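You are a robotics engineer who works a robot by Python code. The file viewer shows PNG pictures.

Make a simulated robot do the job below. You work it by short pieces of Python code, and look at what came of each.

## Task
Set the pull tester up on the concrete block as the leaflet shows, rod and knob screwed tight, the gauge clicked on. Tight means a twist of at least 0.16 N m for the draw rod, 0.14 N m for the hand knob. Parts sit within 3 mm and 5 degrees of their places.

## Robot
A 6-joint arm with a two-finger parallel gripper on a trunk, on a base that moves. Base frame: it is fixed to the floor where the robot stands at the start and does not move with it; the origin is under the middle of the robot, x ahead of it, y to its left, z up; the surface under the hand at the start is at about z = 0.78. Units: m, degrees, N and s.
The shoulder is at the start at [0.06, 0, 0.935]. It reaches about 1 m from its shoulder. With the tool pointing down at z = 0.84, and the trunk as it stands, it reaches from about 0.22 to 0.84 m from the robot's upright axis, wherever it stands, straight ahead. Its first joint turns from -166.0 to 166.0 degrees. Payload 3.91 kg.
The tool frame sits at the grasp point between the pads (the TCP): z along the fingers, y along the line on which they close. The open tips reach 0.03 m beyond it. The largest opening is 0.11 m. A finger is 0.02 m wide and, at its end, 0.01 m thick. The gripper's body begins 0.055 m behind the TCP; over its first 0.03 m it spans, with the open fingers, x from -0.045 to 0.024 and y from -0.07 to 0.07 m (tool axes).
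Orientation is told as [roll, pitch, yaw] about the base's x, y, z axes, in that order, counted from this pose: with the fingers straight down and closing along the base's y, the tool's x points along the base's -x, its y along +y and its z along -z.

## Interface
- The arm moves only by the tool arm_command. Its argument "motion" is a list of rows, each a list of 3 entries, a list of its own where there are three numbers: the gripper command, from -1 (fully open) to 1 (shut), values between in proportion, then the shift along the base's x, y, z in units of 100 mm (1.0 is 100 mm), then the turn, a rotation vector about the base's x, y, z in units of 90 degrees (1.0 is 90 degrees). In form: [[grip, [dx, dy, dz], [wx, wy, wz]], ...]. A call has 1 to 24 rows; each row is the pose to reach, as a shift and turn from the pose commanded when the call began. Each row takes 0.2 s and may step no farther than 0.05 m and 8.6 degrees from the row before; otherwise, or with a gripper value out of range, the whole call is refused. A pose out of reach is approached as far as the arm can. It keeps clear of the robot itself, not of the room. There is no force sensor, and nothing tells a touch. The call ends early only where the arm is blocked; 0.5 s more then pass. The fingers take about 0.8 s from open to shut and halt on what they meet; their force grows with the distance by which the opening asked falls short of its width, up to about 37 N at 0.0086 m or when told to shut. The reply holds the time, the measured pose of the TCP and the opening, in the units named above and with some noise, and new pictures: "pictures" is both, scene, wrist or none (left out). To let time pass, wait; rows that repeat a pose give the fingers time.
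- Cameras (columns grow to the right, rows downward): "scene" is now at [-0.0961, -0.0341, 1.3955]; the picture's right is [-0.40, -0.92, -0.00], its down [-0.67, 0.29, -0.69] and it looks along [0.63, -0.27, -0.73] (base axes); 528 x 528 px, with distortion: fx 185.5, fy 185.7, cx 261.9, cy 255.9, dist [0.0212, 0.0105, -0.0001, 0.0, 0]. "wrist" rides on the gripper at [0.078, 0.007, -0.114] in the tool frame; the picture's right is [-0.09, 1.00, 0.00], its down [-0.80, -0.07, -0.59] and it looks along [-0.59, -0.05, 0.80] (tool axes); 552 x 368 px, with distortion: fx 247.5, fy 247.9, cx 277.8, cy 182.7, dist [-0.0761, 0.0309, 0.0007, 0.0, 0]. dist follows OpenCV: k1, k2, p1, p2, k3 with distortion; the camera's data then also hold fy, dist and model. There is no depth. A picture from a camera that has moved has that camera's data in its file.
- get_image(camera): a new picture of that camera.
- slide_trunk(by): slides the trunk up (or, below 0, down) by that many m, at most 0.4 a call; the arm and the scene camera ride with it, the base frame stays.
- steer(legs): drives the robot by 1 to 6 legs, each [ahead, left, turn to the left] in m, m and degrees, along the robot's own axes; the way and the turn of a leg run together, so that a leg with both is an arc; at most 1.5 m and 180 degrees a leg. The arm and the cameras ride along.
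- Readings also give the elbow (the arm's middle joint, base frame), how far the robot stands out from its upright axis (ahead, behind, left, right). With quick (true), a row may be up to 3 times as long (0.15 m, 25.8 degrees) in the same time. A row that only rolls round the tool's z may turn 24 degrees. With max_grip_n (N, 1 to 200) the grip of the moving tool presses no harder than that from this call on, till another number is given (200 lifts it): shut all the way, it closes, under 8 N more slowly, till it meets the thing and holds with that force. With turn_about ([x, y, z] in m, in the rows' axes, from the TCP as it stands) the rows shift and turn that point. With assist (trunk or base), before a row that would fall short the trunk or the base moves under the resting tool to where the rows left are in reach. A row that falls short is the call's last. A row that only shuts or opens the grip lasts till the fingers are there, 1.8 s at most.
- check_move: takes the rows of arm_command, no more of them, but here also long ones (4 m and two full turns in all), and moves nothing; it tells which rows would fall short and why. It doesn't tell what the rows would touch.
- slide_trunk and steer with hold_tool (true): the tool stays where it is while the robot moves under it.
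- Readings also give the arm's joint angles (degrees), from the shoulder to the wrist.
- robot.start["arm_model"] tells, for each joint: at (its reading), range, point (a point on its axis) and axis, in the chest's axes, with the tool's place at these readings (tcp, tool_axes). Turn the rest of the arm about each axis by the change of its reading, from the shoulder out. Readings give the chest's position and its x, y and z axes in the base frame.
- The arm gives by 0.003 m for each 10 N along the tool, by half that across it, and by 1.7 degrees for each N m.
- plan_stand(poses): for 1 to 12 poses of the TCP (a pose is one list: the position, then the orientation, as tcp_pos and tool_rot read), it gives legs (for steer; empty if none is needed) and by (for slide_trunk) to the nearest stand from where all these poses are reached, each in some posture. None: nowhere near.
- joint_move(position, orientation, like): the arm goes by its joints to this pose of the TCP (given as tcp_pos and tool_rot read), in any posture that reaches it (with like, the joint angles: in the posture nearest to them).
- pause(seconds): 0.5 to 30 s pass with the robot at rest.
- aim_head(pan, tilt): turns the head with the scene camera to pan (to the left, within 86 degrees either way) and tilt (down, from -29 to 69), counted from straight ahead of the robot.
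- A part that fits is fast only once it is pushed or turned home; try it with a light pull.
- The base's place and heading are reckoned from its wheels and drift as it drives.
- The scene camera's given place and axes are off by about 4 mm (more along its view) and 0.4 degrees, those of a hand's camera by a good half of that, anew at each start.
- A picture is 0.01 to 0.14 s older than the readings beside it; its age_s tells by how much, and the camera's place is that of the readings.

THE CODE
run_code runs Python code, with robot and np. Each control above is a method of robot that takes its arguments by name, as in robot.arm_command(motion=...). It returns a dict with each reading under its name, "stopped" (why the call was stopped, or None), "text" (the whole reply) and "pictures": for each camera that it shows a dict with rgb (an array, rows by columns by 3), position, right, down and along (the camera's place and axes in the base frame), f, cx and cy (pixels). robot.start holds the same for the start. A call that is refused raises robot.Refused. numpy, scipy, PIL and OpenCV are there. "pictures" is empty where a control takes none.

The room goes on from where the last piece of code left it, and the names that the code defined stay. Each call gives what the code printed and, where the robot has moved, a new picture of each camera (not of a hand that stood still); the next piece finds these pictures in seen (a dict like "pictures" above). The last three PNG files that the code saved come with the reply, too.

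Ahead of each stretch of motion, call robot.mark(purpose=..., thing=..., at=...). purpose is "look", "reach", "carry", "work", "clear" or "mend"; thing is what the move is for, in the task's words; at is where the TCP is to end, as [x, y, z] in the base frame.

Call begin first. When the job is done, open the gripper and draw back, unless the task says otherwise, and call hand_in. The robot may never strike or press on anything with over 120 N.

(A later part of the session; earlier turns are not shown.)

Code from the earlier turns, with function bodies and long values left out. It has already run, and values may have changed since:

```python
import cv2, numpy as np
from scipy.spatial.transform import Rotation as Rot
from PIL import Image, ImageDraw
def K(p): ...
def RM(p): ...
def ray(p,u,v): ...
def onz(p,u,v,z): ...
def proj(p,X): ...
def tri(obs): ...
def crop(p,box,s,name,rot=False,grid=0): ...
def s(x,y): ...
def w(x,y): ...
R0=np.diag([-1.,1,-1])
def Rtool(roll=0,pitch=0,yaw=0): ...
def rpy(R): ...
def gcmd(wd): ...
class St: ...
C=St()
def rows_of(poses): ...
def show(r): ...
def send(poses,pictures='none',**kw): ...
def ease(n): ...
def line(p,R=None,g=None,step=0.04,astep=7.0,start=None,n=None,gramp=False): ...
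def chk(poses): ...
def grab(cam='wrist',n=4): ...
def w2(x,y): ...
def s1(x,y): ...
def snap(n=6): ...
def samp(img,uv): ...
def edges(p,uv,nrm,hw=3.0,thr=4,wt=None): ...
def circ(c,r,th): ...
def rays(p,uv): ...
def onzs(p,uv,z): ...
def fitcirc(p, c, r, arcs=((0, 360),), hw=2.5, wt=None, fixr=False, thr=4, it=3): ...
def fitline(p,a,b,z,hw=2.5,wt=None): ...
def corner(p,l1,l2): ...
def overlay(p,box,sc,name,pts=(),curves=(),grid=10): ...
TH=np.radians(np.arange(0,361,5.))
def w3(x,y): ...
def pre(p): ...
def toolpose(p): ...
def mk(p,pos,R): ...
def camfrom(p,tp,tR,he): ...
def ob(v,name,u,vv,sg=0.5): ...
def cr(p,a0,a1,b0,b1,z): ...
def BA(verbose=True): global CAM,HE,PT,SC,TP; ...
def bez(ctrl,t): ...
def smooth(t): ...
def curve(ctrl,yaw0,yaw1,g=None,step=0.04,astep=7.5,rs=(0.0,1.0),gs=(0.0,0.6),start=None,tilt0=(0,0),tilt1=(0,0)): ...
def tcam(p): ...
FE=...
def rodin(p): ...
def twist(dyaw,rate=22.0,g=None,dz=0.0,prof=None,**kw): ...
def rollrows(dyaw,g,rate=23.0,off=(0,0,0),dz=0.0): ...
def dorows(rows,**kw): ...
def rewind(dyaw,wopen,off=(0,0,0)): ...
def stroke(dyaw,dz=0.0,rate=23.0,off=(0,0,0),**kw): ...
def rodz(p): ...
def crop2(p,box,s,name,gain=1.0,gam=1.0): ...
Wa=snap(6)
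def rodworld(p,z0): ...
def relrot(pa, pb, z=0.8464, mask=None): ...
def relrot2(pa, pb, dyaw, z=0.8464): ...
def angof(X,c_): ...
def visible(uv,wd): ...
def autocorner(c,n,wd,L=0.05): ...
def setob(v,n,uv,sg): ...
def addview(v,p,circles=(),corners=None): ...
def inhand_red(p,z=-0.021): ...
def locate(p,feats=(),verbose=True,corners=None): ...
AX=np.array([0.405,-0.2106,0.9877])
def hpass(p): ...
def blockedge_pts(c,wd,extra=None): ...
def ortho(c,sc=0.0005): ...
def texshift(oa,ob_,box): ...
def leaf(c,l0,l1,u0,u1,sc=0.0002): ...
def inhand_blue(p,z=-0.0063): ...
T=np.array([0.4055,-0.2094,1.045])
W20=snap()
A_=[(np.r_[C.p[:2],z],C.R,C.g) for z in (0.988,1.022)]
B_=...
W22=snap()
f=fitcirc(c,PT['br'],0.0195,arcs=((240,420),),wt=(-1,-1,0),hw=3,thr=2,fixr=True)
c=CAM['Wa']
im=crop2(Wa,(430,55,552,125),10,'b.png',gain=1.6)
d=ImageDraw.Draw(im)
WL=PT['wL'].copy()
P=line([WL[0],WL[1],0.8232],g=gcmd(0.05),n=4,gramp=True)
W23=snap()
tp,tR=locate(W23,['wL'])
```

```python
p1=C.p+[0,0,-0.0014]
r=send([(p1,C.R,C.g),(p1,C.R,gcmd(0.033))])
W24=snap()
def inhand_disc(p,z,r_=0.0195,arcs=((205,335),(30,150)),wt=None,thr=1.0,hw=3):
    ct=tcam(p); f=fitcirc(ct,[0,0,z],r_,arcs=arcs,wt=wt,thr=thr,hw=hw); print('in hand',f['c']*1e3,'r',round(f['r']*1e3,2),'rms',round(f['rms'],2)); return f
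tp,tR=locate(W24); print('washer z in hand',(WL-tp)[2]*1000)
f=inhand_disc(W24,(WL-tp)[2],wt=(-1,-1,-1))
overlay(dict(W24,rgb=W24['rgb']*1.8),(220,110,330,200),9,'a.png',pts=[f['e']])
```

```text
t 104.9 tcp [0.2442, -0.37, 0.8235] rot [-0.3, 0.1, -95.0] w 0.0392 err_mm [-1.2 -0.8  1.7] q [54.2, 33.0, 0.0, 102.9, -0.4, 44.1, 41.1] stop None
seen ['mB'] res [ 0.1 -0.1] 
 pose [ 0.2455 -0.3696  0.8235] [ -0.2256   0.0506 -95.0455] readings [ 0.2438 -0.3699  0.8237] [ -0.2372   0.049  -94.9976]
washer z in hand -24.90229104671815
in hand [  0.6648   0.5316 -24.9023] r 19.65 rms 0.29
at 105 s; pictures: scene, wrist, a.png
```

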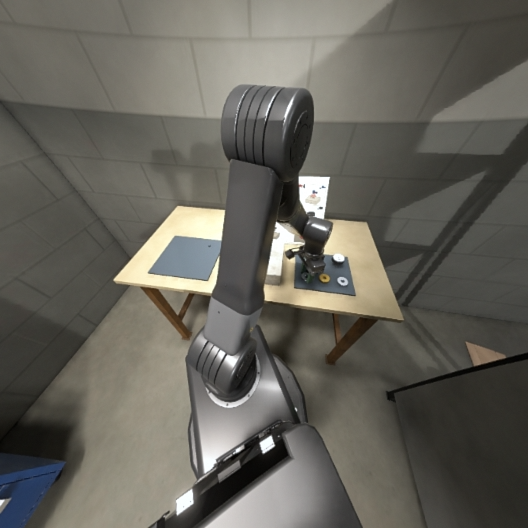

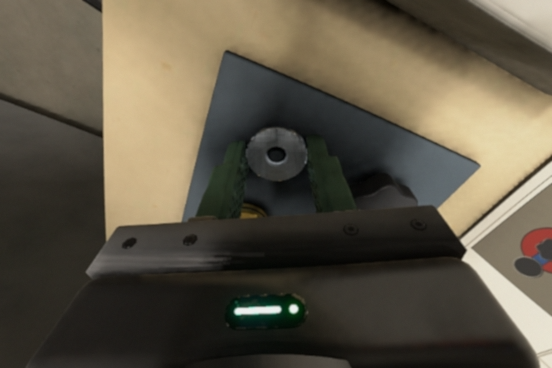

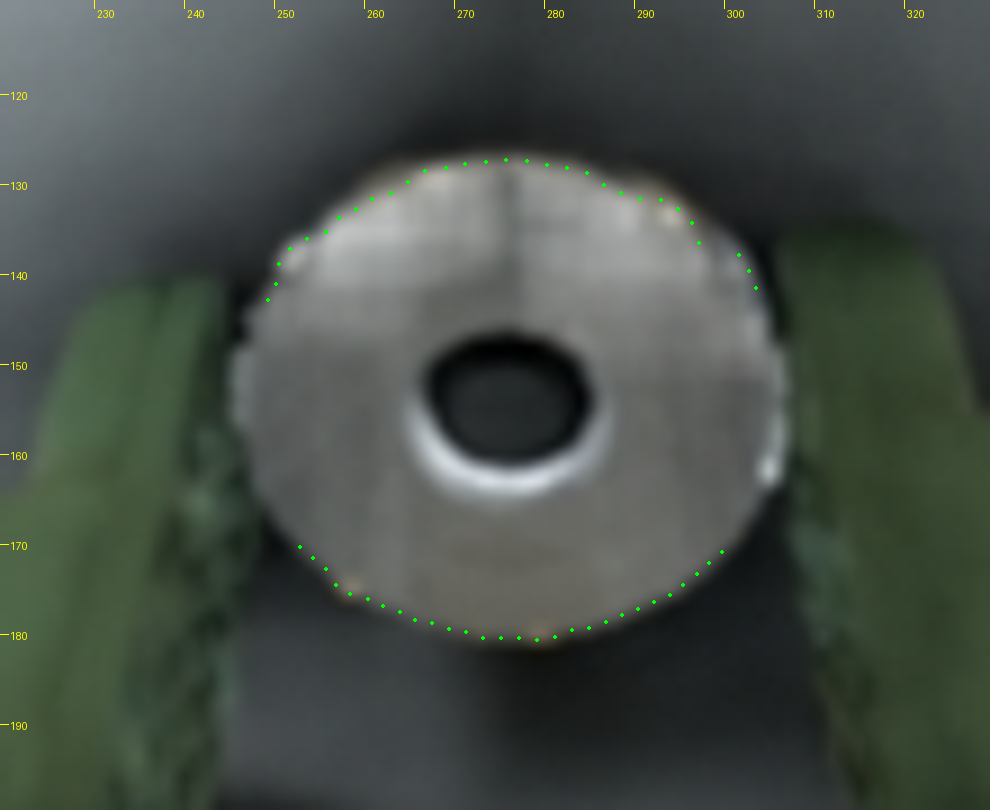

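```python
def rz(yaw,v): return Rot.from_euler('z',yaw,degrees=True).apply([v[0],v[1],0])
def carry_to_rod(T,yaw1,lift=0.016,ztop=1.10):
    p0=C.p.copy(); A_=[(p0+[0,0,z],C.R,C.g) for z in (0.005,lift)]
    B_=curve([[p0[0],p0[1],1.02],[(p0[0]+T[0])/2,(p0[1]+T[1])/2,ztop],[T[0],T[1],ztop],[T[0],T[1],T[2]+0.008]],C.yaw,yaw1,rs=(0.05,0.85),step=0.035,astep=8.0,start=A_[-1])
    return A_+B_+[(np.array(T)+[0,0,0.002],B_[-1][1],C.g),(np.array(T),B_[-1][1],C.g),(np.array(T),B_[-1][1],C.g)]
C.p[2]+=0.0005
T=np.r_[(AX-rz(-60,(0.00066,0.0004)))[:2],1.022]
robot.mark(purpose='carry',thing='first washer',at=[T[0],T[1],0.9925])
P=carry_to_rod(T,-60)
for p_,R_,g_ in P: print(p_,round(np.hypot(*(p_-AX)[:2]),3))
r=send(P); C.yaw=-60
W25=snap(8)
f=inhand_disc(W25,-0.0249)
tp,tR=locate(W25,['wR','br'])
print('hole - rod mm',(tp+tR@R0.T@f['c']-AX)*1000)
c=camfrom(W25,tp,tR,HE)
overlay(dict(W25,rgb=W25['rgb']*1.6),(200,40,350,200),7,'a.png',pts=[f['e']],curves=[proj(c,circ([AX[0],AX[1],z],r_,TH)) for z,r_ in ((0.9877,0.0045),(0.9627,0.0246),(0.903,0.0515))])
```

```text
[ 0.2454 -0.3692  0.8273] 0.225
[ 0.2454 -0.3692  0.8383] 0.225
[ 0.2457 -0.3689  0.8554] 0.225
[ 0.248  -0.3667  0.8896] 0.221
[ 0.2529 -0.3618  0.9232] 0.214
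[ 0.2607 -0.354   0.9556] 0.203
[ 0.2715 -0.3431  0.9862] 0.188
[ 0.2856 -0.329   1.0141] 0.168
[ 0.3028 -0.3119  1.0383] 0.144
[ 0.3227 -0.2919  1.0576] 0.116
[ 0.3451 -0.2695  1.0707] 0.084
[ 0.369  -0.2455  1.0751] 0.05
[ 0.392  -0.2226  1.0654] 0.018
[ 0.4031 -0.2115  1.0436] 0.002
[ 0.4043 -0.2102  1.03  ] 0.001
[ 0.4043 -0.2102  1.024 ] 0.001
[ 0.4043 -0.2102  1.022 ] 0.001
[ 0.4043 -0.2102  1.022 ] 0.001
t 108.7 tcp [0.4034, -0.209, 1.0233] rot [-0.3, 0.2, -59.9] w 0.0392 err_mm [-0.9  1.2  1.3] q [21.8, 14.6, 0.0, 89.4, -0.2, 76.3, 38.2] stop None
in hand [  0.0098   0.3577 -24.9   ] r 20.26 rms 0.16
seen ['mA', 'mB', 'LBR', 'bFR', 'bBL', 'wR', 'br'] res [ 0.8  0.1  0.3  0.2  0.3  0.5 -0.1 -0.5 -0.4 -2.  -0.7 -0.  -0.1  0.1] 
 pose [ 0.4036 -0.2089  1.0222] [ -0.2992   0.0949 -59.8067] readings [ 0.4038 -0.2091  1.0224] [ -0.3277   0.119  -59.856 ]
hole - rod mm [-1.267   1.8843  9.5671]
at 109 s; pictures: scene, wrist, a.png
```

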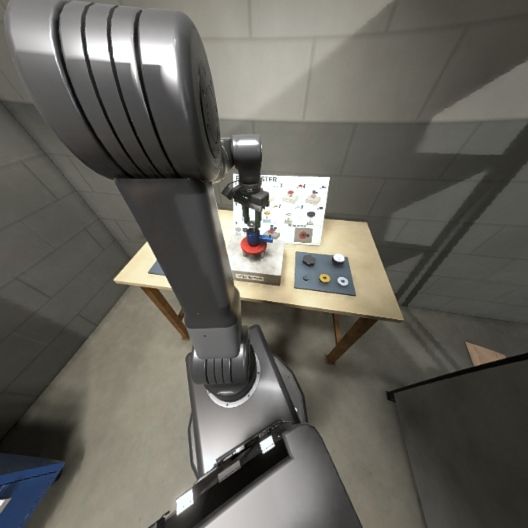

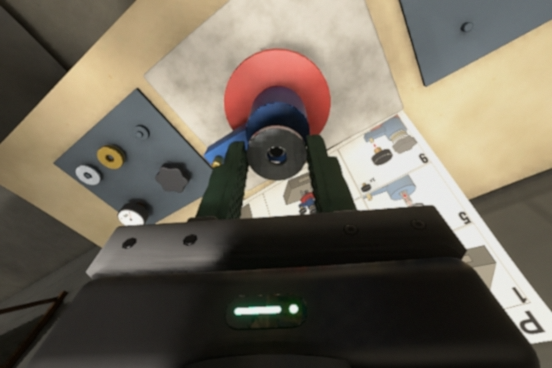

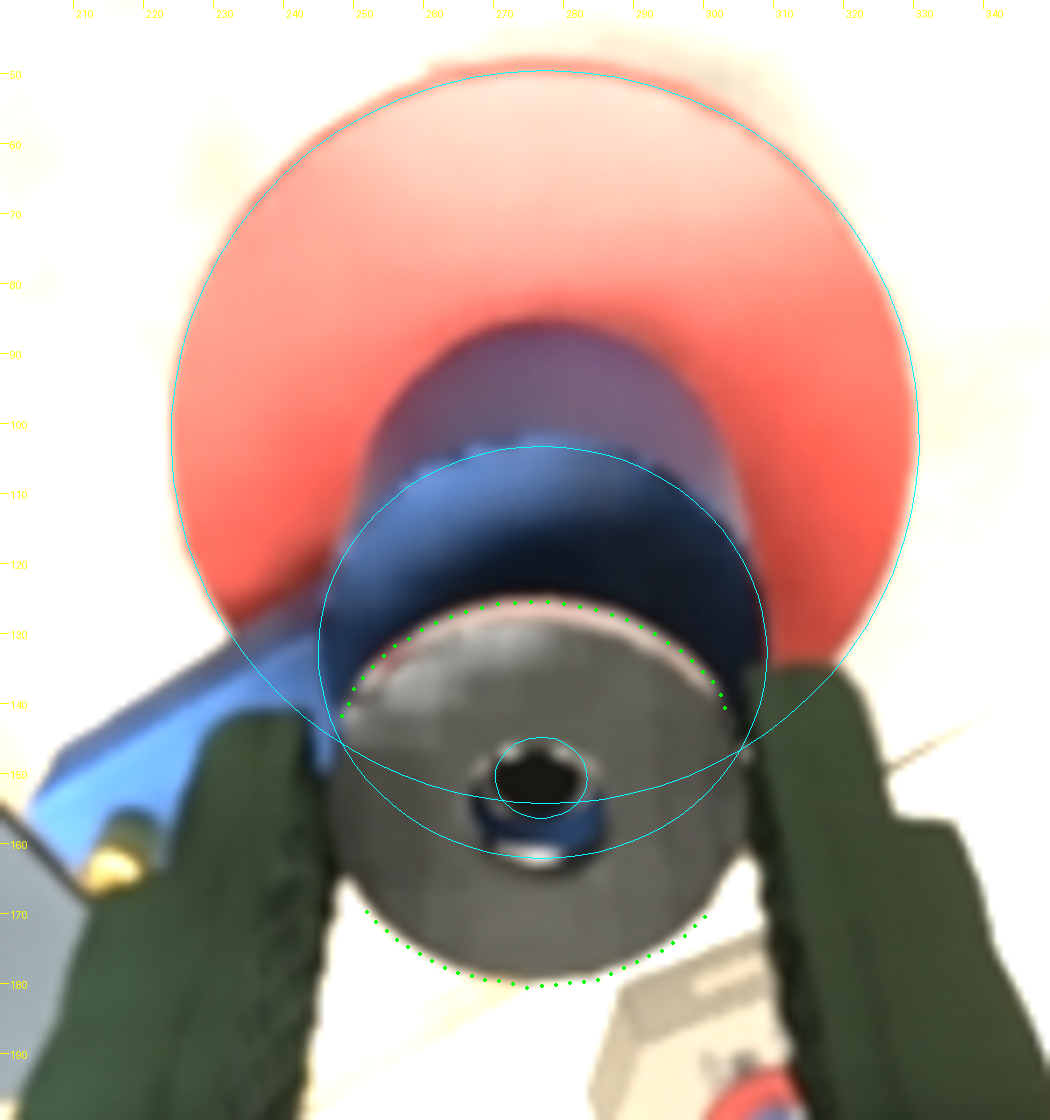

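```python
xy=C.p[:2]+[0.0007,-0.0011]
P=[(np.r_[xy,z],C.R,C.g) for z in (1.020,1.016,1.012,1.008,1.008)]
r=send(P)
W26=snap(6); f=inhand_disc(W26,-0.0249,arcs=((20,160),)); tp,tR=locate(W26,['wR','br'])
crop2(W26,(220,90,330,200),8,'a.png',gain=1.6)
```

```text
t 110.0 tcp [0.4048, -0.2104, 1.0106] rot [-0.1, 0.1, -60.0] w 0.0392 err_mm [-0.2  0.9  2.6] q [22.0, 15.5, 0.0, 90.6, -0.2, 74.1, 37.9] stop None
in hand [  0.5764   0.4553 -24.9   ] r 19.84 rms 0.16
seen ['mA', 'mB', 'LBR', 'bFR', 'bBL', 'wR', 'br'] res [ 0.6  0.1  0.2  0.3  0.1  0.2 -0.1 -0.5 -0.2 -1.3 -0.9 -0.  -0.2  0.1] 
 pose [ 0.4037 -0.2105  1.0096] [ -0.1535   0.004  -59.7908] readings [ 0.405  -0.2108  1.0097] [ -0.0842   0.02   -59.9383]
at 110 s; pictures: scene, wrist, a.png
```

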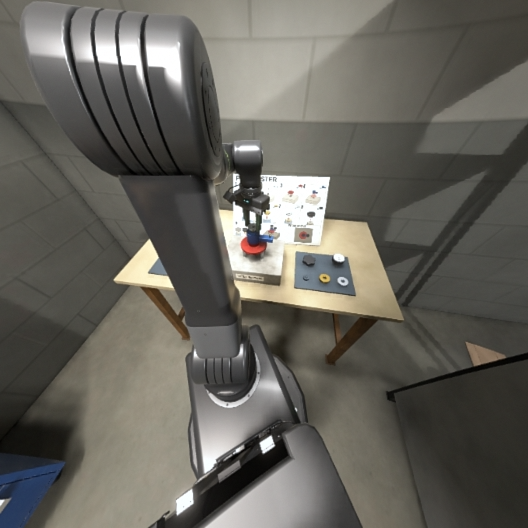

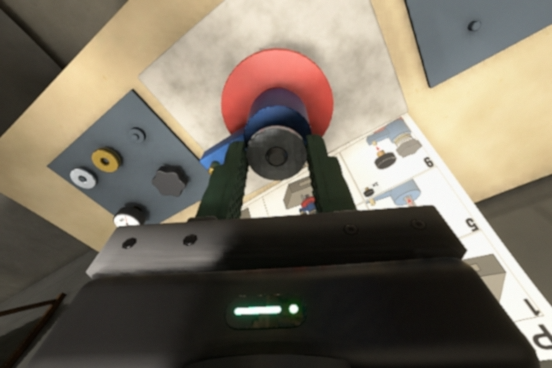

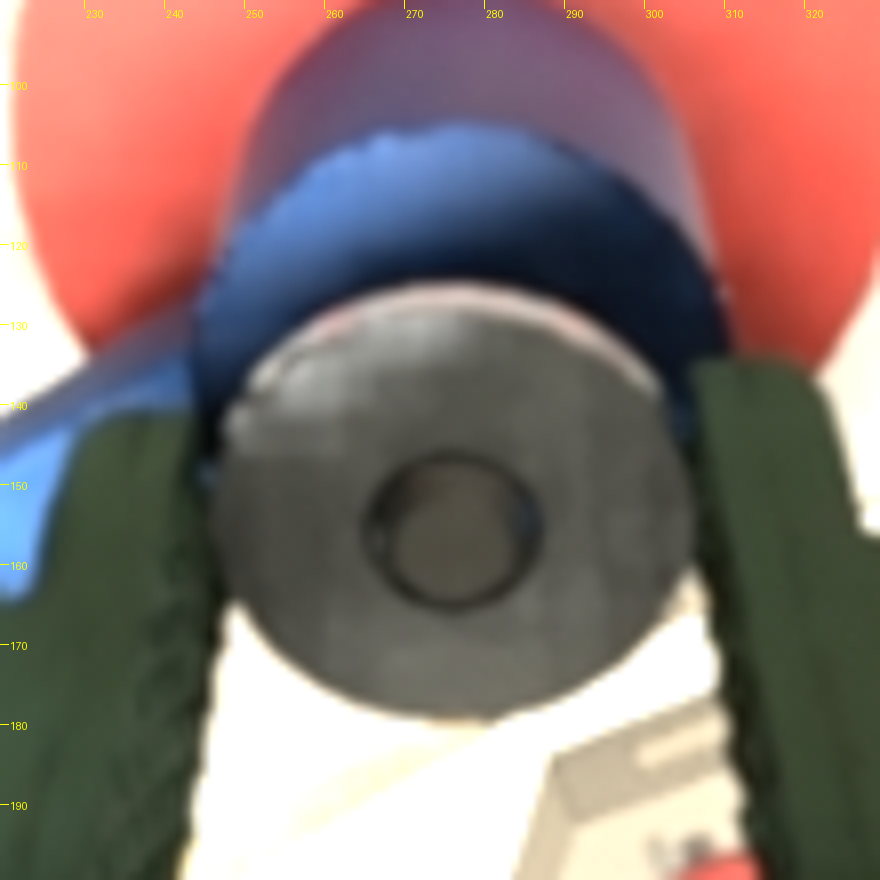

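```python
P=[(np.r_[xy,z],C.R,C.g) for z in (1.003,0.997,0.993,0.991,0.991)]
r=send(P)
W27=snap(6); f=inhand_disc(W27,-0.0249,arcs=((10,60),(120,170),(200,340))); tp,tR=locate(W27,['wR','br'])
c=camfrom(W27,tp,tR,HE)
for z in (0.960,0.962,0.964):
    g=fitcirc(c,[AX[0],AX[1],z],0.0248,arcs=((215,325),),wt=(0,0,-1),fixr=True,thr=1); print(z,(g['c']-AX)*1e3,g['rms'])
crop2(W27,(220,90,330,200),8,'a.png',gain=1.6)
```

```text
t 111.1 tcp [0.4037, -0.2115, 0.9925] rot [0.0, 0.0, -59.9] w 0.0392 err_mm [-1.3 -0.2  1.5] q [22.1, 16.3, 0.0, 92.3, -0.1, 71.3, 37.8] stop None
in hand [  0.7798   0.3744 -24.9   ] r 19.79 rms 0.35
seen ['mA', 'mB', 'LBR', 'bFR', 'bBL', 'wR', 'br'] res [ 0.9  0.1  0.2  0.4  0.1  0.1 -0.3 -0.7  0.1 -0.1 -0.7 -0.1 -0.1  0.1] 
 pose [ 0.4043 -0.2108  0.9937] [  0.0932  -0.0963 -59.8112] readings [ 0.4043 -0.2113  0.993 ] [  0.026   -0.0669 -59.9167]
0.96 [  0.5622  -0.5359 -27.7   ] 0.3654178413155589
0.962 [  0.2575   0.1763 -25.7   ] 0.3712365392660742
0.964 [  0.0707   0.9774 -23.7   ] 0.3592878514095015
at 111 s; pictures: scene, wrist, a.png
```

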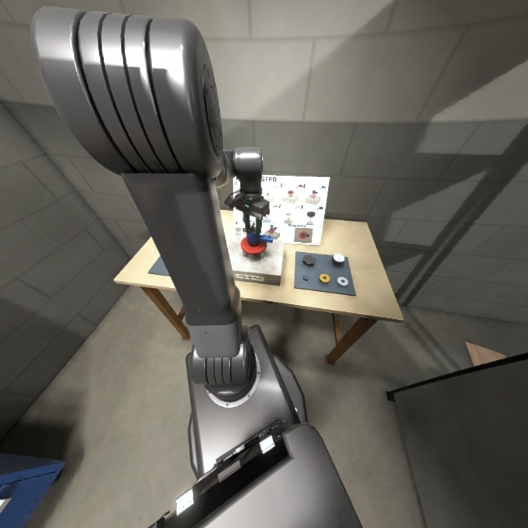

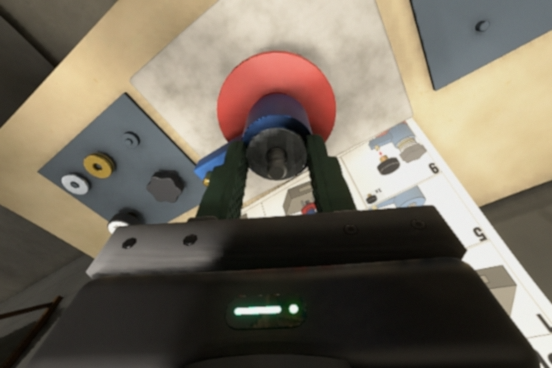

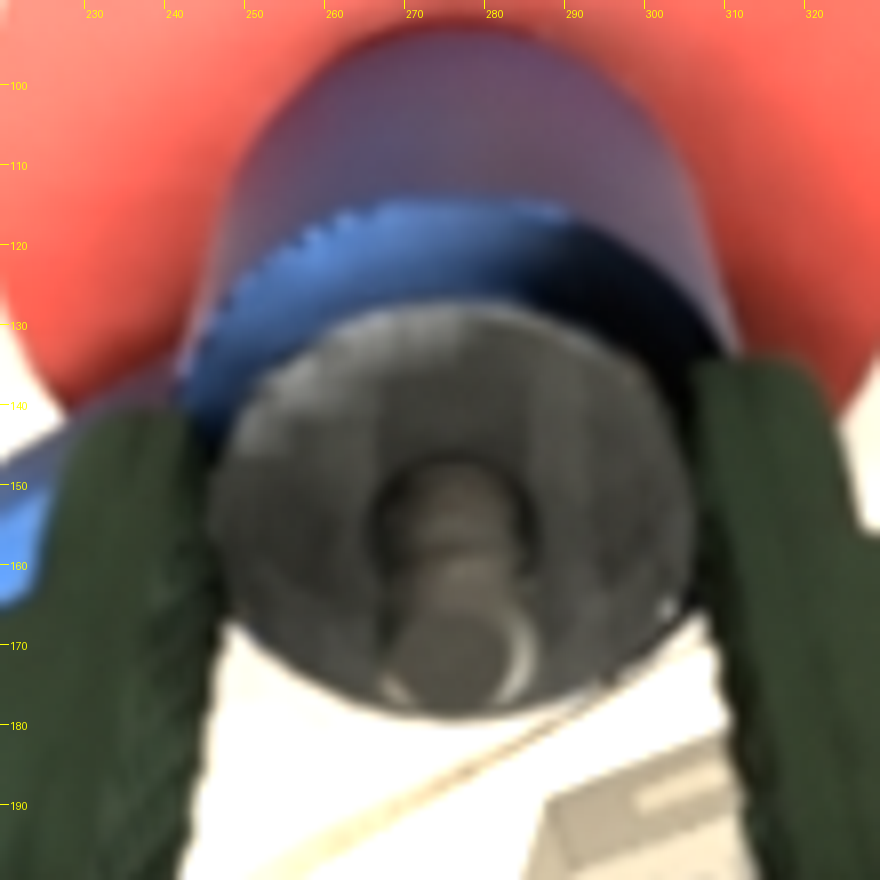

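```python
def leave_to(X,yaw1,wopen,zend,dz0=0.0,wrel=0.056,name=''):
    p1=C.p+[0,0,dz0]
    send(([(p1,C.R,C.g)] if dz0 else [])+[(p1,C.R,gcmd(wrel))])
    robot.mark(purpose='reach',thing=name,at=[float(X[0]),float(X[1]),float(X[2])+0.022])
    A_=[(np.r_[C.p[:2],z],C.R,C.g) for z in (C.p[2]+0.012,1.03)]
    B_=curve([[C.p[0],C.p[1],1.075],[X[0]+0.02,X[1]+0.02,1.06],[X[0],X[1],0.96],[X[0],X[1],zend+0.008]],C.yaw,yaw1,start=A_[-1],g=gcmd(wopen),gs=(0.4,0.9),step=0.036,astep=8.0)
    E=np.r_[X[:2],zend]
    r=send(A_+B_+[(E+[0,0,0.002],B_[-1][1],B_[-1][2]),(E,B_[-1][1],B_[-1][2])]); C.yaw=yaw1; return r
robot.mark(purpose='clear',thing='first washer',at=[0.405,-0.211,1.03])
BR=PT['br'].copy()
r=leave_to(BR,-25,0.056,0.858,dz0=-0.0008,name='brass thrust bearing')
W28=snap(); tp,tR=locate(W28,['wR','br'])
S28=grab('scene',6)
crop(W28,(100,20,450,225),4,'a.png',grid=10)
```

```text
t 112.2 tcp [0.4041, -0.2095, 0.9921] rot [0.0, 0.0, -59.9] w 0.0558 err_mm [-0.9  1.8  1.9] q [22.2, 16.4, 0.0, 92.5, 0.0, 71.1, 37.7] stop None
t 116.0 tcp [0.2071, -0.4281, 0.8603] rot [-0.3, 0.1, -25.2] w 0.0558 err_mm [-0.9  0.   2.3] q [62.6, 32.7, 0.0, 94.9, -0.4, 52.2, -37.2] stop None
seen ['mB', 'wR', 'br'] res [-0.1 -0.  -0.2 -0.4  0.9  0.3] 
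 pose [ 0.2068 -0.4279  0.8595] [ -0.2617   0.0123 -25.3288] readings [ 0.2067 -0.4283  0.8596] [ -0.262    0.0138 -25.2453]
at 116 s; pictures: scene, wrist, a.png
```

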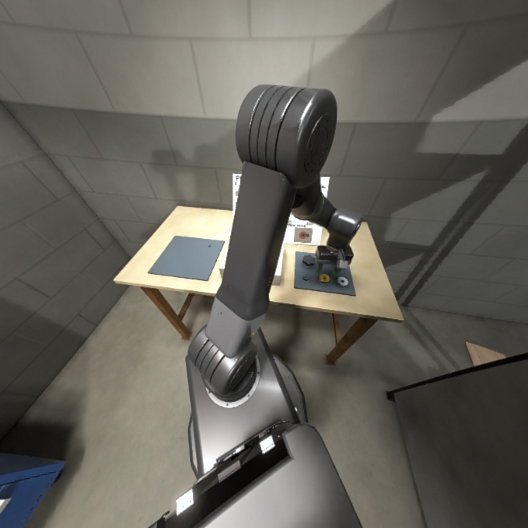

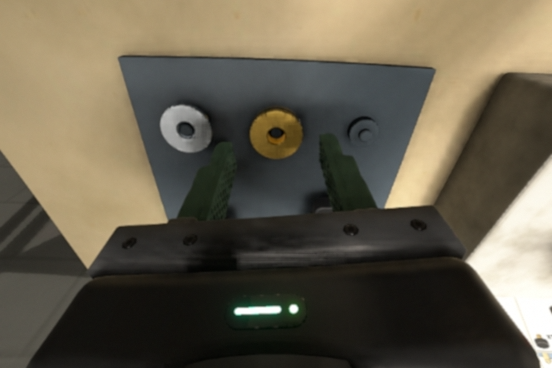

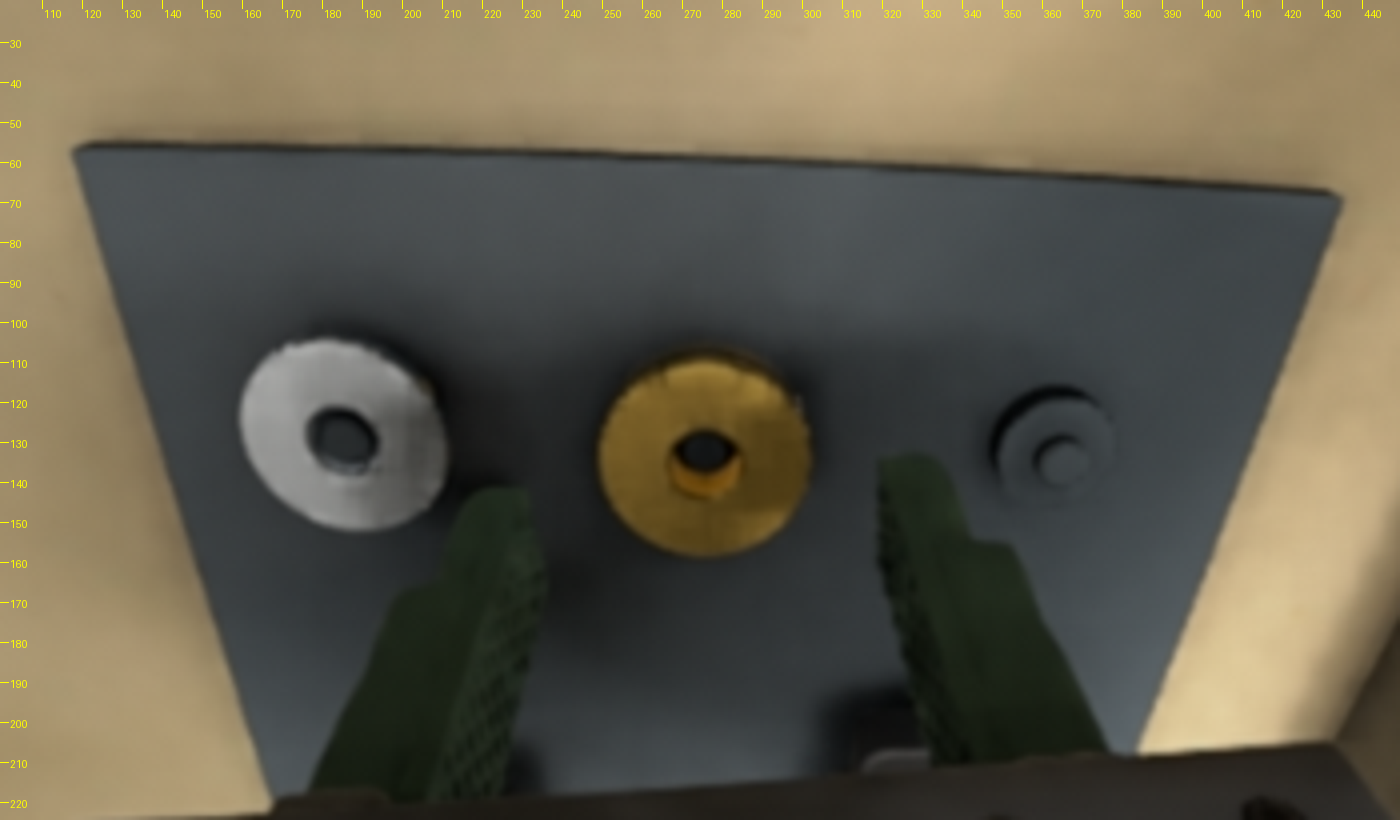

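```python
c=camfrom(W28,tp,tR,HE); f=fitcirc(c,BR,0.0195,wt=(-1,-1,0),thr=1.5); print(f['c'],f['r'])
C.p=tp.copy()
P=line([f['c'][0],f['c'][1],0.8256],g=gcmd(0.05),n=4,gramp=True)
r=send(P+[P[-1],(P[-1][0],P[-1][1],gcmd(0.033))])
W29=snap(); tp,tR=locate(W29,['wR']); zb=(BR-tp)[2]; print(zb)
f=inhand_disc(W29,zb,wt=(-1,-1,0))
overlay(dict(W29,rgb=W29['rgb']*1.8),(220,110,330,200),9,'a.png',pts=[f['e']])
```

```text
[ 0.2074 -0.4286  0.8047] 0.01948353638579008
t 117.9 tcp [0.2081, -0.4289, 0.8241] rot [0.0, 0.2, -25.2] w 0.0387 err_mm [ 0.7 -0.3 -1.5] q [62.6, 36.5, 0.0, 96.0, -0.3, 47.6, -37.2] stop None
seen ['mA', 'mB', 'wR'] res [ 0.4  0.6  0.1  0.  -3.1 -0.8] 
 pose [ 0.2088 -0.429   0.8235] [  0.0629   0.0885 -25.1127] readings [ 0.2082 -0.4289  0.8241] [ -0.0038   0.1257 -25.1992]
-0.018846278598833366
in hand [ -1.6386   0.3243 -18.8463] r 19.36 rms 0.2
at 118 s; pictures: scene, wrist, a.png
```

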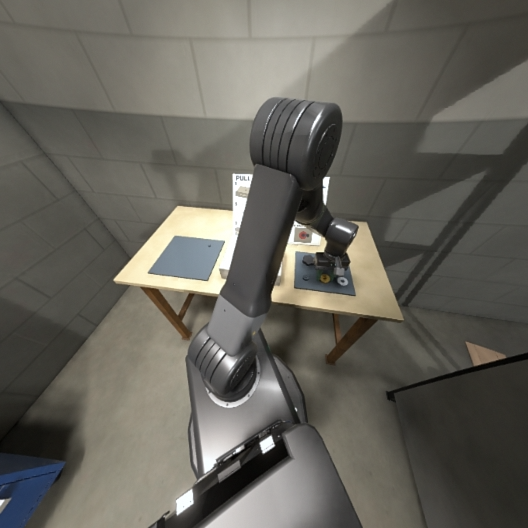

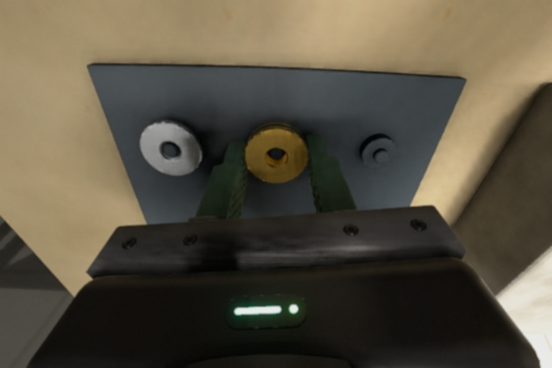

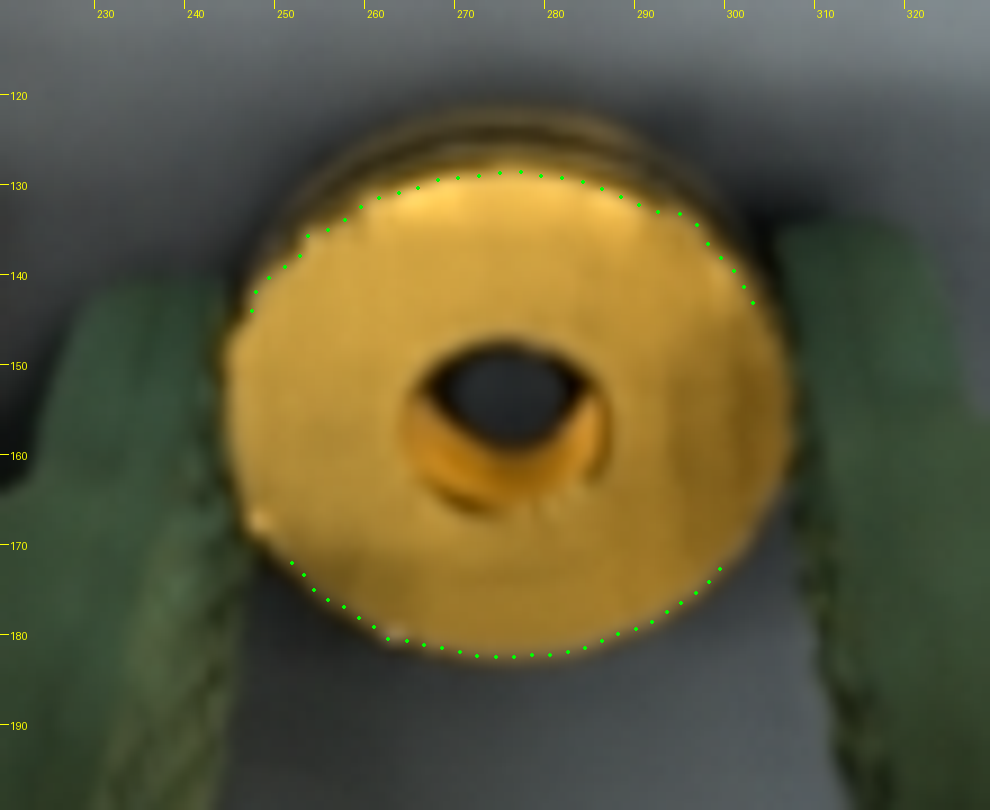

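```python
IH=np.array([-0.0014,0.0003,-0.0193])
C.p=C.p+[0.0005,-0.0002,-0.0012]
T=np.r_[(AX-rz(10,IH))[:2],1.023]
robot.mark(purpose='carry',thing='brass thrust bearing',at=[T[0],T[1],0.996])
r=send(carry_to_rod(T,10)); C.yaw=10
W30=snap(8)
f=inhand_disc(W30,-0.0193,arcs=((20,160),))
tp,tR=locate(W30)
print('hole - rod mm',(tp+tR@R0.T@IH-AX)*1000)
c=camfrom(W30,tp,tR,HE)
g=fitcirc(c,[AX[0],AX[1],0.9617],0.0248,arcs=((215,325),),wt=(0,0,-1),fixr=True,thr=1); print('cell',(g['c']-AX)*1e3,g['rms'])
overlay(dict(W30,rgb=W30['rgb']*1.4),(200,40,350,200),7,'a.png',pts=[f['e'],g['e']],curves=[proj(c,circ([AX[0],AX[1],z],r_,TH)) for z,r_ in ((0.9877,0.0045),(0.9657,0.0196),(0.903,0.0515))])
```

```text
t 121.9 tcp [0.4064, -0.2101, 1.0238] rot [0.1, 0.0, 9.8] w 0.0387 err_mm [-0.   0.6  0.8] q [22.0, 14.8, 0.0, 89.0, 0.1, 76.3, -31.9] stop None
in hand [ -1.6048   0.226  -19.3   ] r 19.75 rms 0.27
seen ['mC', 'LFR', 'LFL', 'bFL', 'bBR'] res [ 0.1 -0.1 -0.2  0.1  0.1  0.   0.1 -0.  -0.5  0.2] 
 pose [ 0.4067 -0.2106  1.0241] [ 0.1079 -0.0553  9.816 ] readings [ 0.4064 -0.2101  1.0234] [ 0.1468 -0.0248  9.8249]
hole - rod mm [ 0.2668  0.1117 17.0559]
cell [  0.7553   0.6187 -26.    ] 0.31933744754028787
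at 122 s; pictures: scene, wrist, a.png
```

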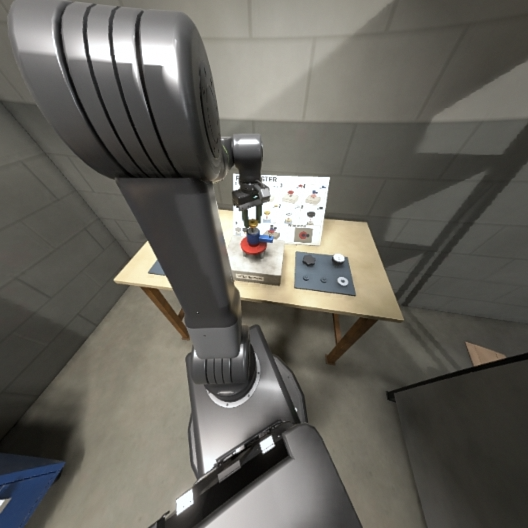

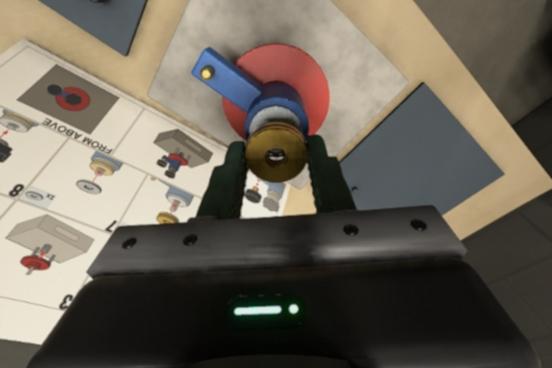

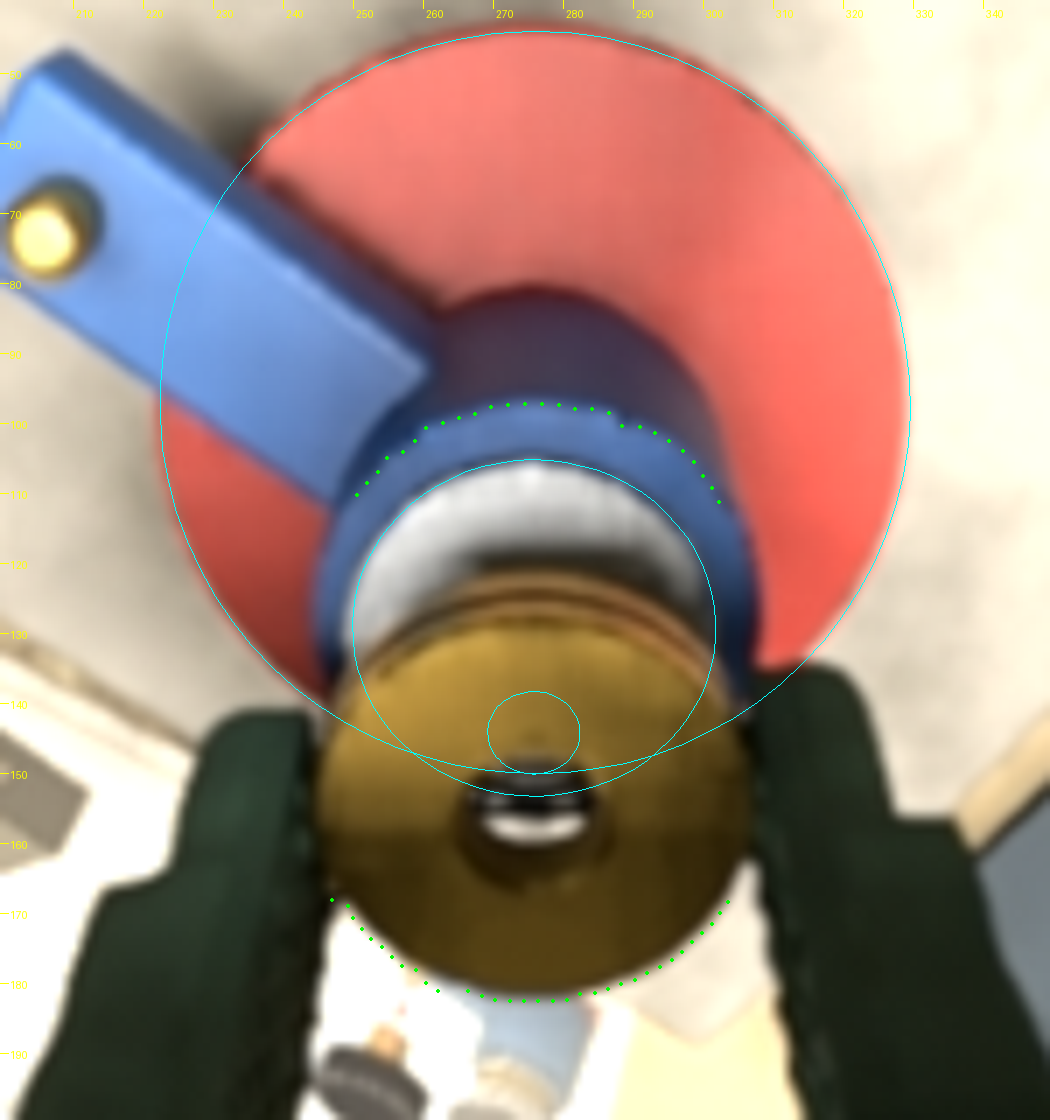

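```python
xy=C.p[:2].copy()
r=send([(np.r_[xy,z],C.R,C.g) for z in (1.019,1.015,1.011,1.008)])
if r['tcp_pos'][2]-1.008<0.0032 and not r['stopped']:
    r=send([(np.r_[xy,z],C.R,C.g) for z in (1.003,0.998,0.995,0.994,0.994)])
W31=snap(6); tp,tR=locate(W31); f=inhand_disc(W31,-0.0193,arcs=((10,60),(120,170)))
crop2(W31,(190,50,340,200),6,'a.png',gain=1.4)
```

```text
t 123.0 tcp [0.4069, -0.2098, 1.0087] rot [0.1, 0.0, 9.8] w 0.0387 err_mm [0.5 0.9 0.7] q [22.0, 15.6, 0.0, 90.4, 0.1, 74.0, -31.9] stop None
t 124.1 tcp [0.4054, -0.21, 0.9973] rot [0.1, -0.1, 9.8] w 0.0387 err_mm [-1.   0.7  3.3] q [22.1, 16.3, 0.0, 91.7, 0.1, 72.0, -32.0] stop None
seen ['mC', 'LFR', 'bFL', 'bBR'] res [ 0.   0.1 -0.   0.2  0.1 -0.1 -0.2  0.1] 
 pose [ 0.4065 -0.2113  0.9976] [ 0.0941 -0.1722  9.8102] readings [ 0.406  -0.2111  0.9971] [ 0.1268 -0.1207  9.7889]
in hand [ -1.4078   0.3298 -19.3   ] r 19.55 rms 0.09
at 124 s; pictures: scene, wrist, a.png
```

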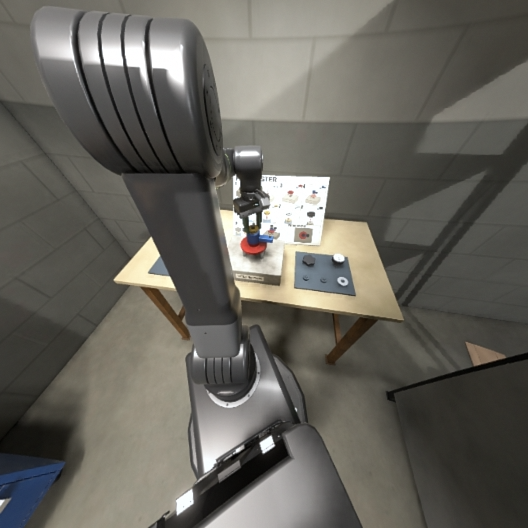

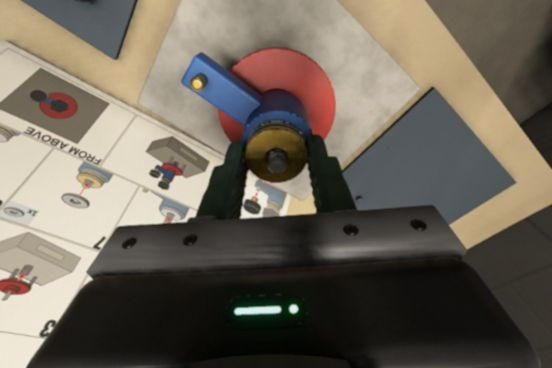

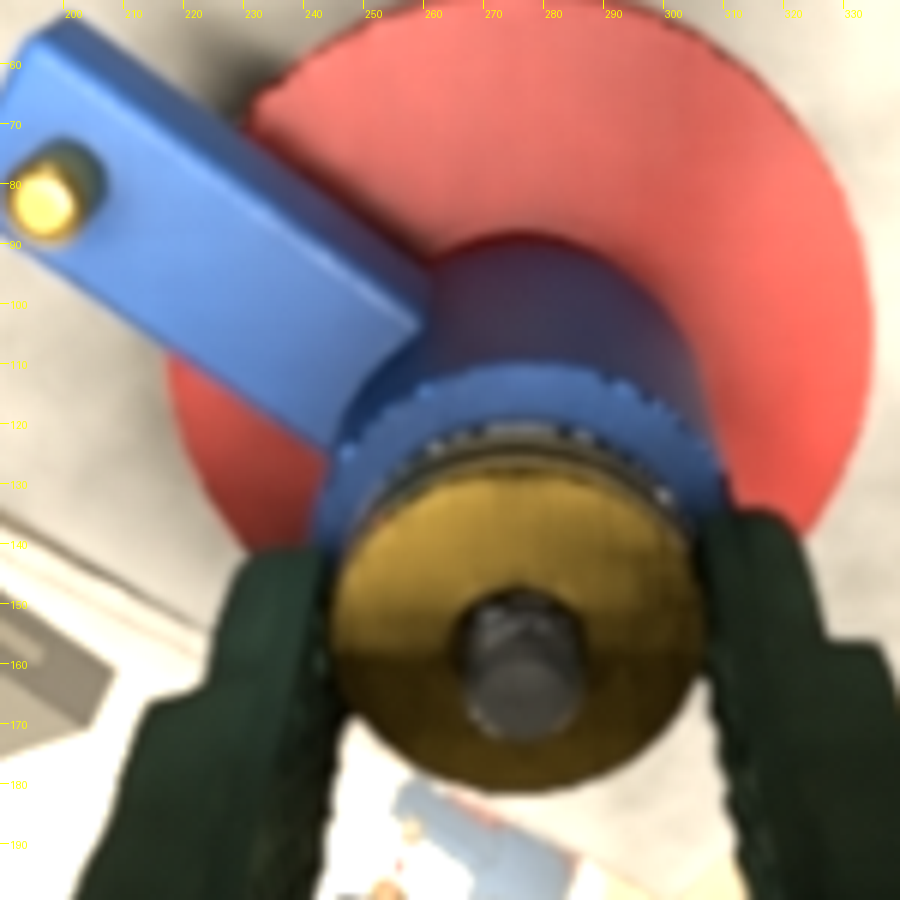

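```python
robot.mark(purpose='clear',thing='brass thrust bearing',at=[0.406,-0.211,1.03])
WR=PT['wR'].copy()
r=leave_to(WR,45,0.056,0.858,dz0=0.002,name='second washer')
W32=snap(); tp,tR=locate(W32)
c=camfrom(W32,tp,tR,HE); f=fitcirc(c,WR,0.0195,wt=(-1,-1,-1),thr=1.5); print(f['c'],f['r'],f['rms'],WR)
overlay(dict(W32,rgb=W32['rgb']*1.4),(60,20,400,225),4,'a.png',pts=[f['e']])
```

```text
t 125.0 tcp [0.4069, -0.2098, 0.9966] rot [-0.3, 0.1, 9.8] w 0.0559 err_mm [0.5 0.9 0.6] q [21.7, 16.2, 0.0, 91.9, -0.3, 71.8, -31.5] stop None
t 129.1 tcp [0.169, -0.4883, 0.8572] rot [-0.1, 0.0, 44.8] w 0.0559 err_mm [-0.6 -0.8 -0.8] q [69.8, 37.6, 0.0, 86.3, 0.0, 55.8, -114.8] stop None
no landmarks; readings [ 0.1693 -0.488   0.8571]
[ 0.1684 -0.4876  0.7985] 0.019523382631916116 0.24982466314877358 [ 0.1696 -0.4875  0.7985]
at 129 s; pictures: scene, wrist, a.png
```

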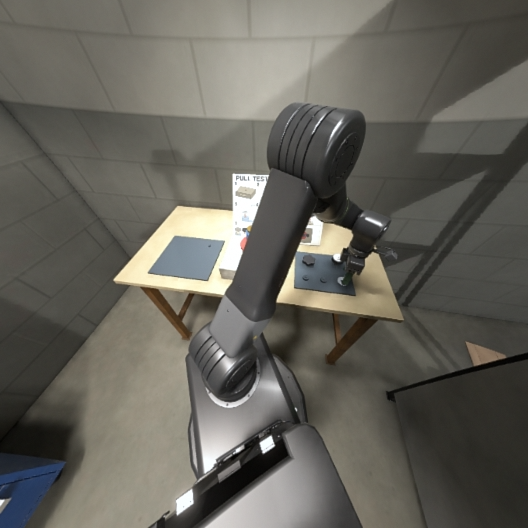

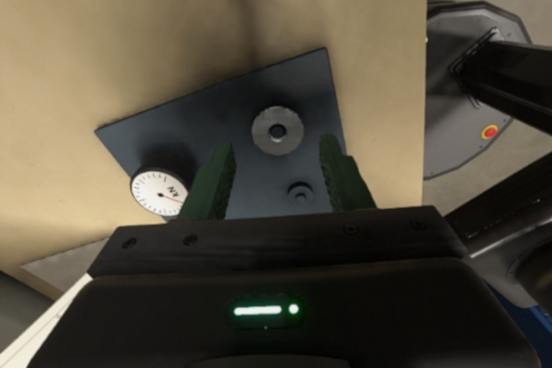

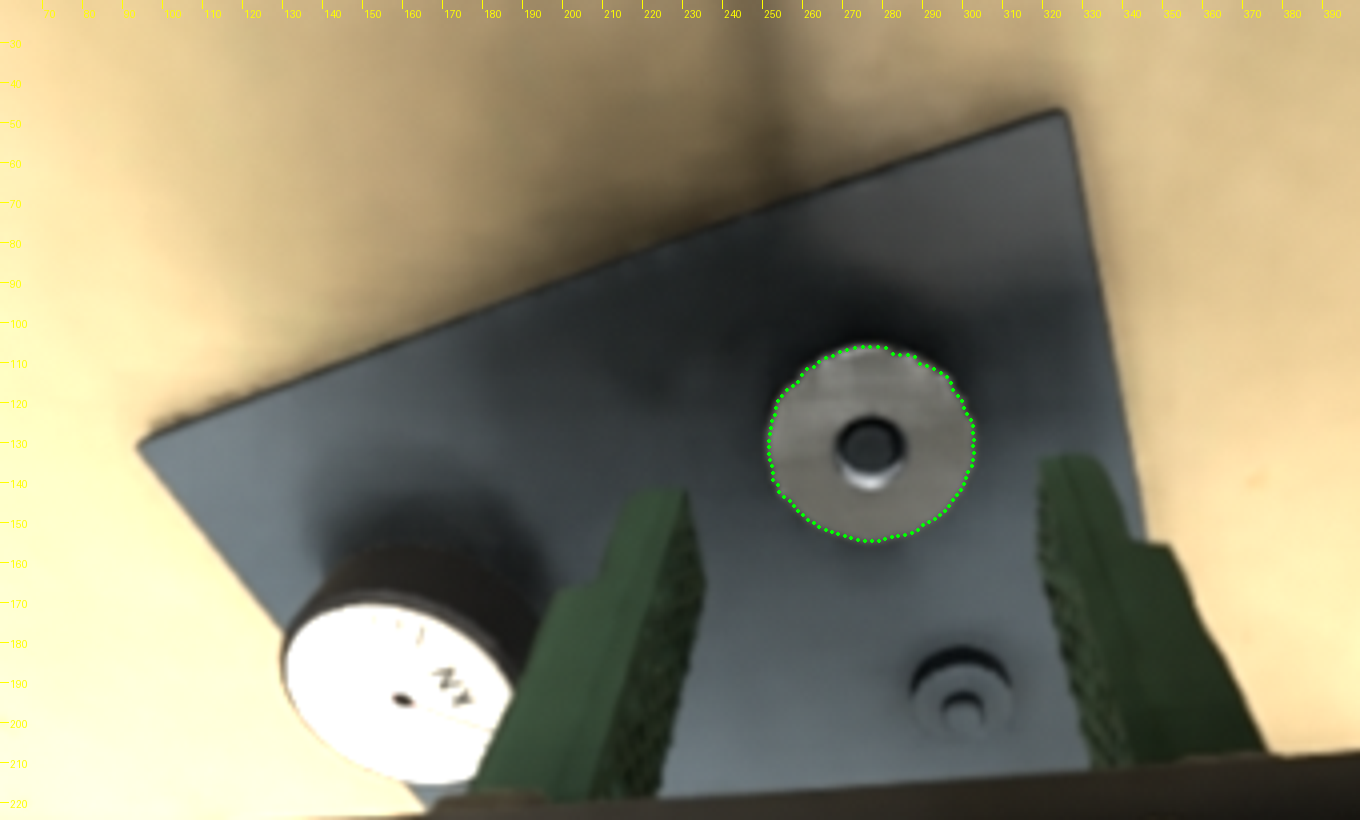

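```python
C.p=tp.copy()
P=line([f['c'][0],f['c'][1],0.8232],g=gcmd(0.05),n=4,gramp=True)
r=send(P+[P[-1]])
dz=0.8232-r['tcp_pos'][2]
p1=C.p+[0,0,dz if dz<-0.0012 else 0]
r=send(([(p1,C.R,C.g)] if dz<-0.0012 else [])+[(p1,C.R,gcmd(0.033))])
W33=snap(); tp,tR=locate(W33); zb=(WR-tp)[2]; print(zb)
f=inhand_disc(W33,zb,wt=(-1,-1,-1))
overlay(dict(W33,rgb=W33['rgb']*1.8),(220,110,330,200),9,'a.png',pts=[f['e']])
```

```text
t 130.3 tcp [0.1689, -0.4866, 0.8249] rot [0.0, 0.1, 44.9] w 0.0499 err_mm [0.5 1.  1.7] q [69.8, 40.7, 0.0, 87.8, 0.0, 51.4, -114.8] stop None
t 131.5 tcp [0.1683, -0.4873, 0.8228] rot [0.0, 0.0, 44.9] w 0.0381 err_mm [-0.1  0.3  1.3] q [69.9, 40.9, 0.0, 87.7, 0.1, 51.4, -114.9] stop None
no landmarks; readings [ 0.1686 -0.4874  0.8222]
-0.023721755997522798
in hand [  0.2019   0.2754 -23.7218] r 19.63 rms 0.28
at 131 s; pictures: scene, wrist, a.png
```

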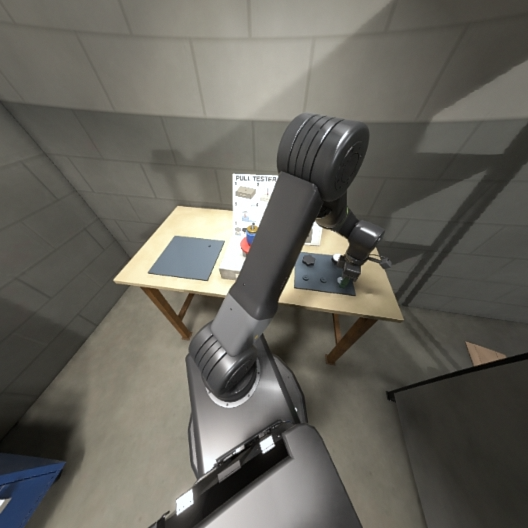

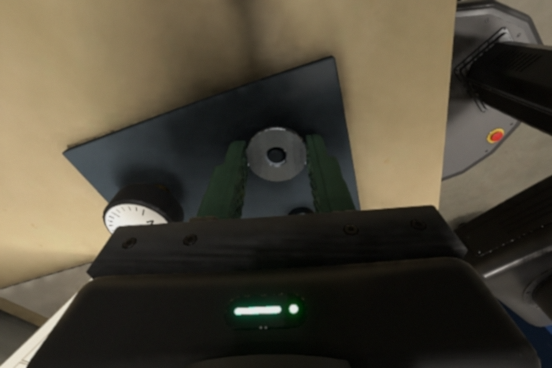

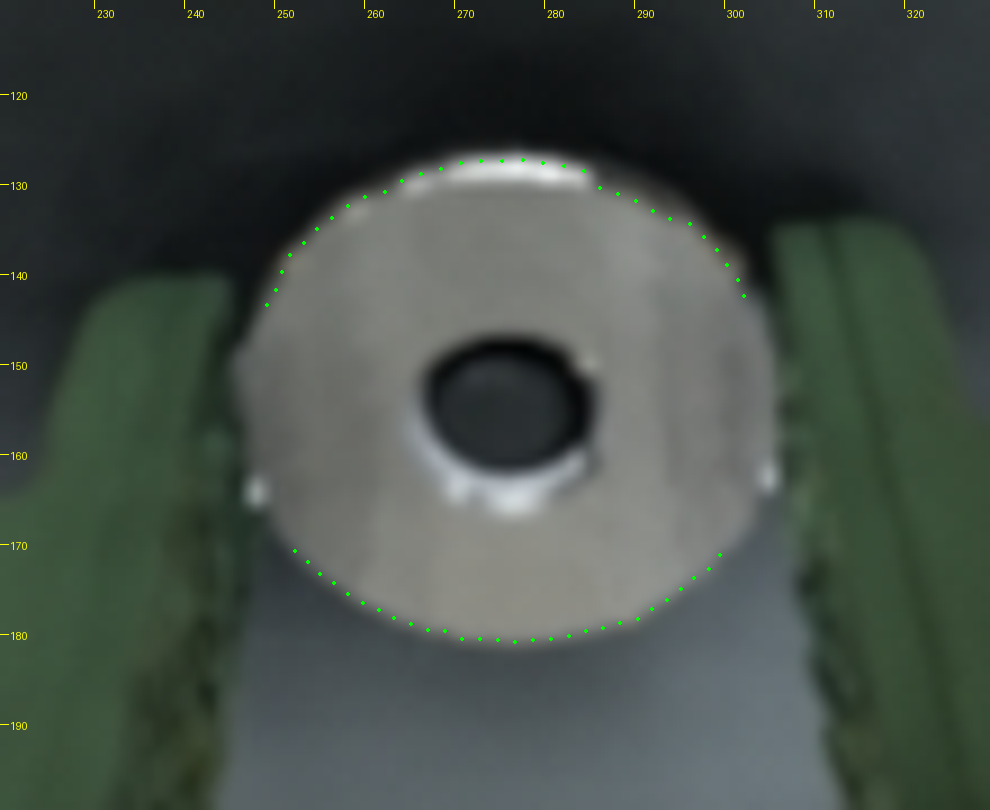

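```python
IH=np.array([0.0003,0.0003,-0.024])
C.p=C.p+[0,0.0003,0.0008]
T=np.r_[(AX-rz(75,IH))[:2],1.0215]
robot.mark(purpose='carry',thing='second washer',at=[T[0],T[1],1.008])
r=send(carry_to_rod(T,75)); C.yaw=75
W34=snap(8)
f=inhand_disc(W34,-0.024,arcs=((20,160),))
tp,tR=locate(W34)
print('hole - rod mm',(tp+tR@R0.T@IH-AX)*1000)
c=camfrom(W34,tp,tR,HE)
g=fitcirc(c,[AX[0],AX[1],0.9622],0.0248,arcs=((215,325),),wt=(0,0,-1),fixr=True,thr=1); print('cell',(g['c']-AX)*1e3,g['rms'])
overlay(dict(W34,rgb=W34['rgb']*1.4),(200,20,350,200),6,'a.png',pts=[f['e'],g['e']],curves=[proj(c,circ([AX[0],AX[1],z],r_,TH)) for z,r_ in ((0.9877,0.0045),(0.977,0.0196),(0.903,0.0515))])
```

```text
t 135.7 tcp [0.4055, -0.2095, 1.0216] rot [0.1, 0.1, 74.7] w 0.0381 err_mm [0.3 1.5 0.1] q [21.9, 14.7, 0.0, 89.3, -0.1, 76.1, -96.6] stop None
in hand [  0.099    0.3765 -24.    ] r 20.11 rms 0.36
no landmarks; readings [ 0.406  -0.2092  1.0222]
hole - rod mm [ 0.7708  1.8151 10.5311]
cell [  0.0472   1.1213 -25.5   ] 0.3909310563068599
at 136 s; pictures: scene, wrist, a.png
```

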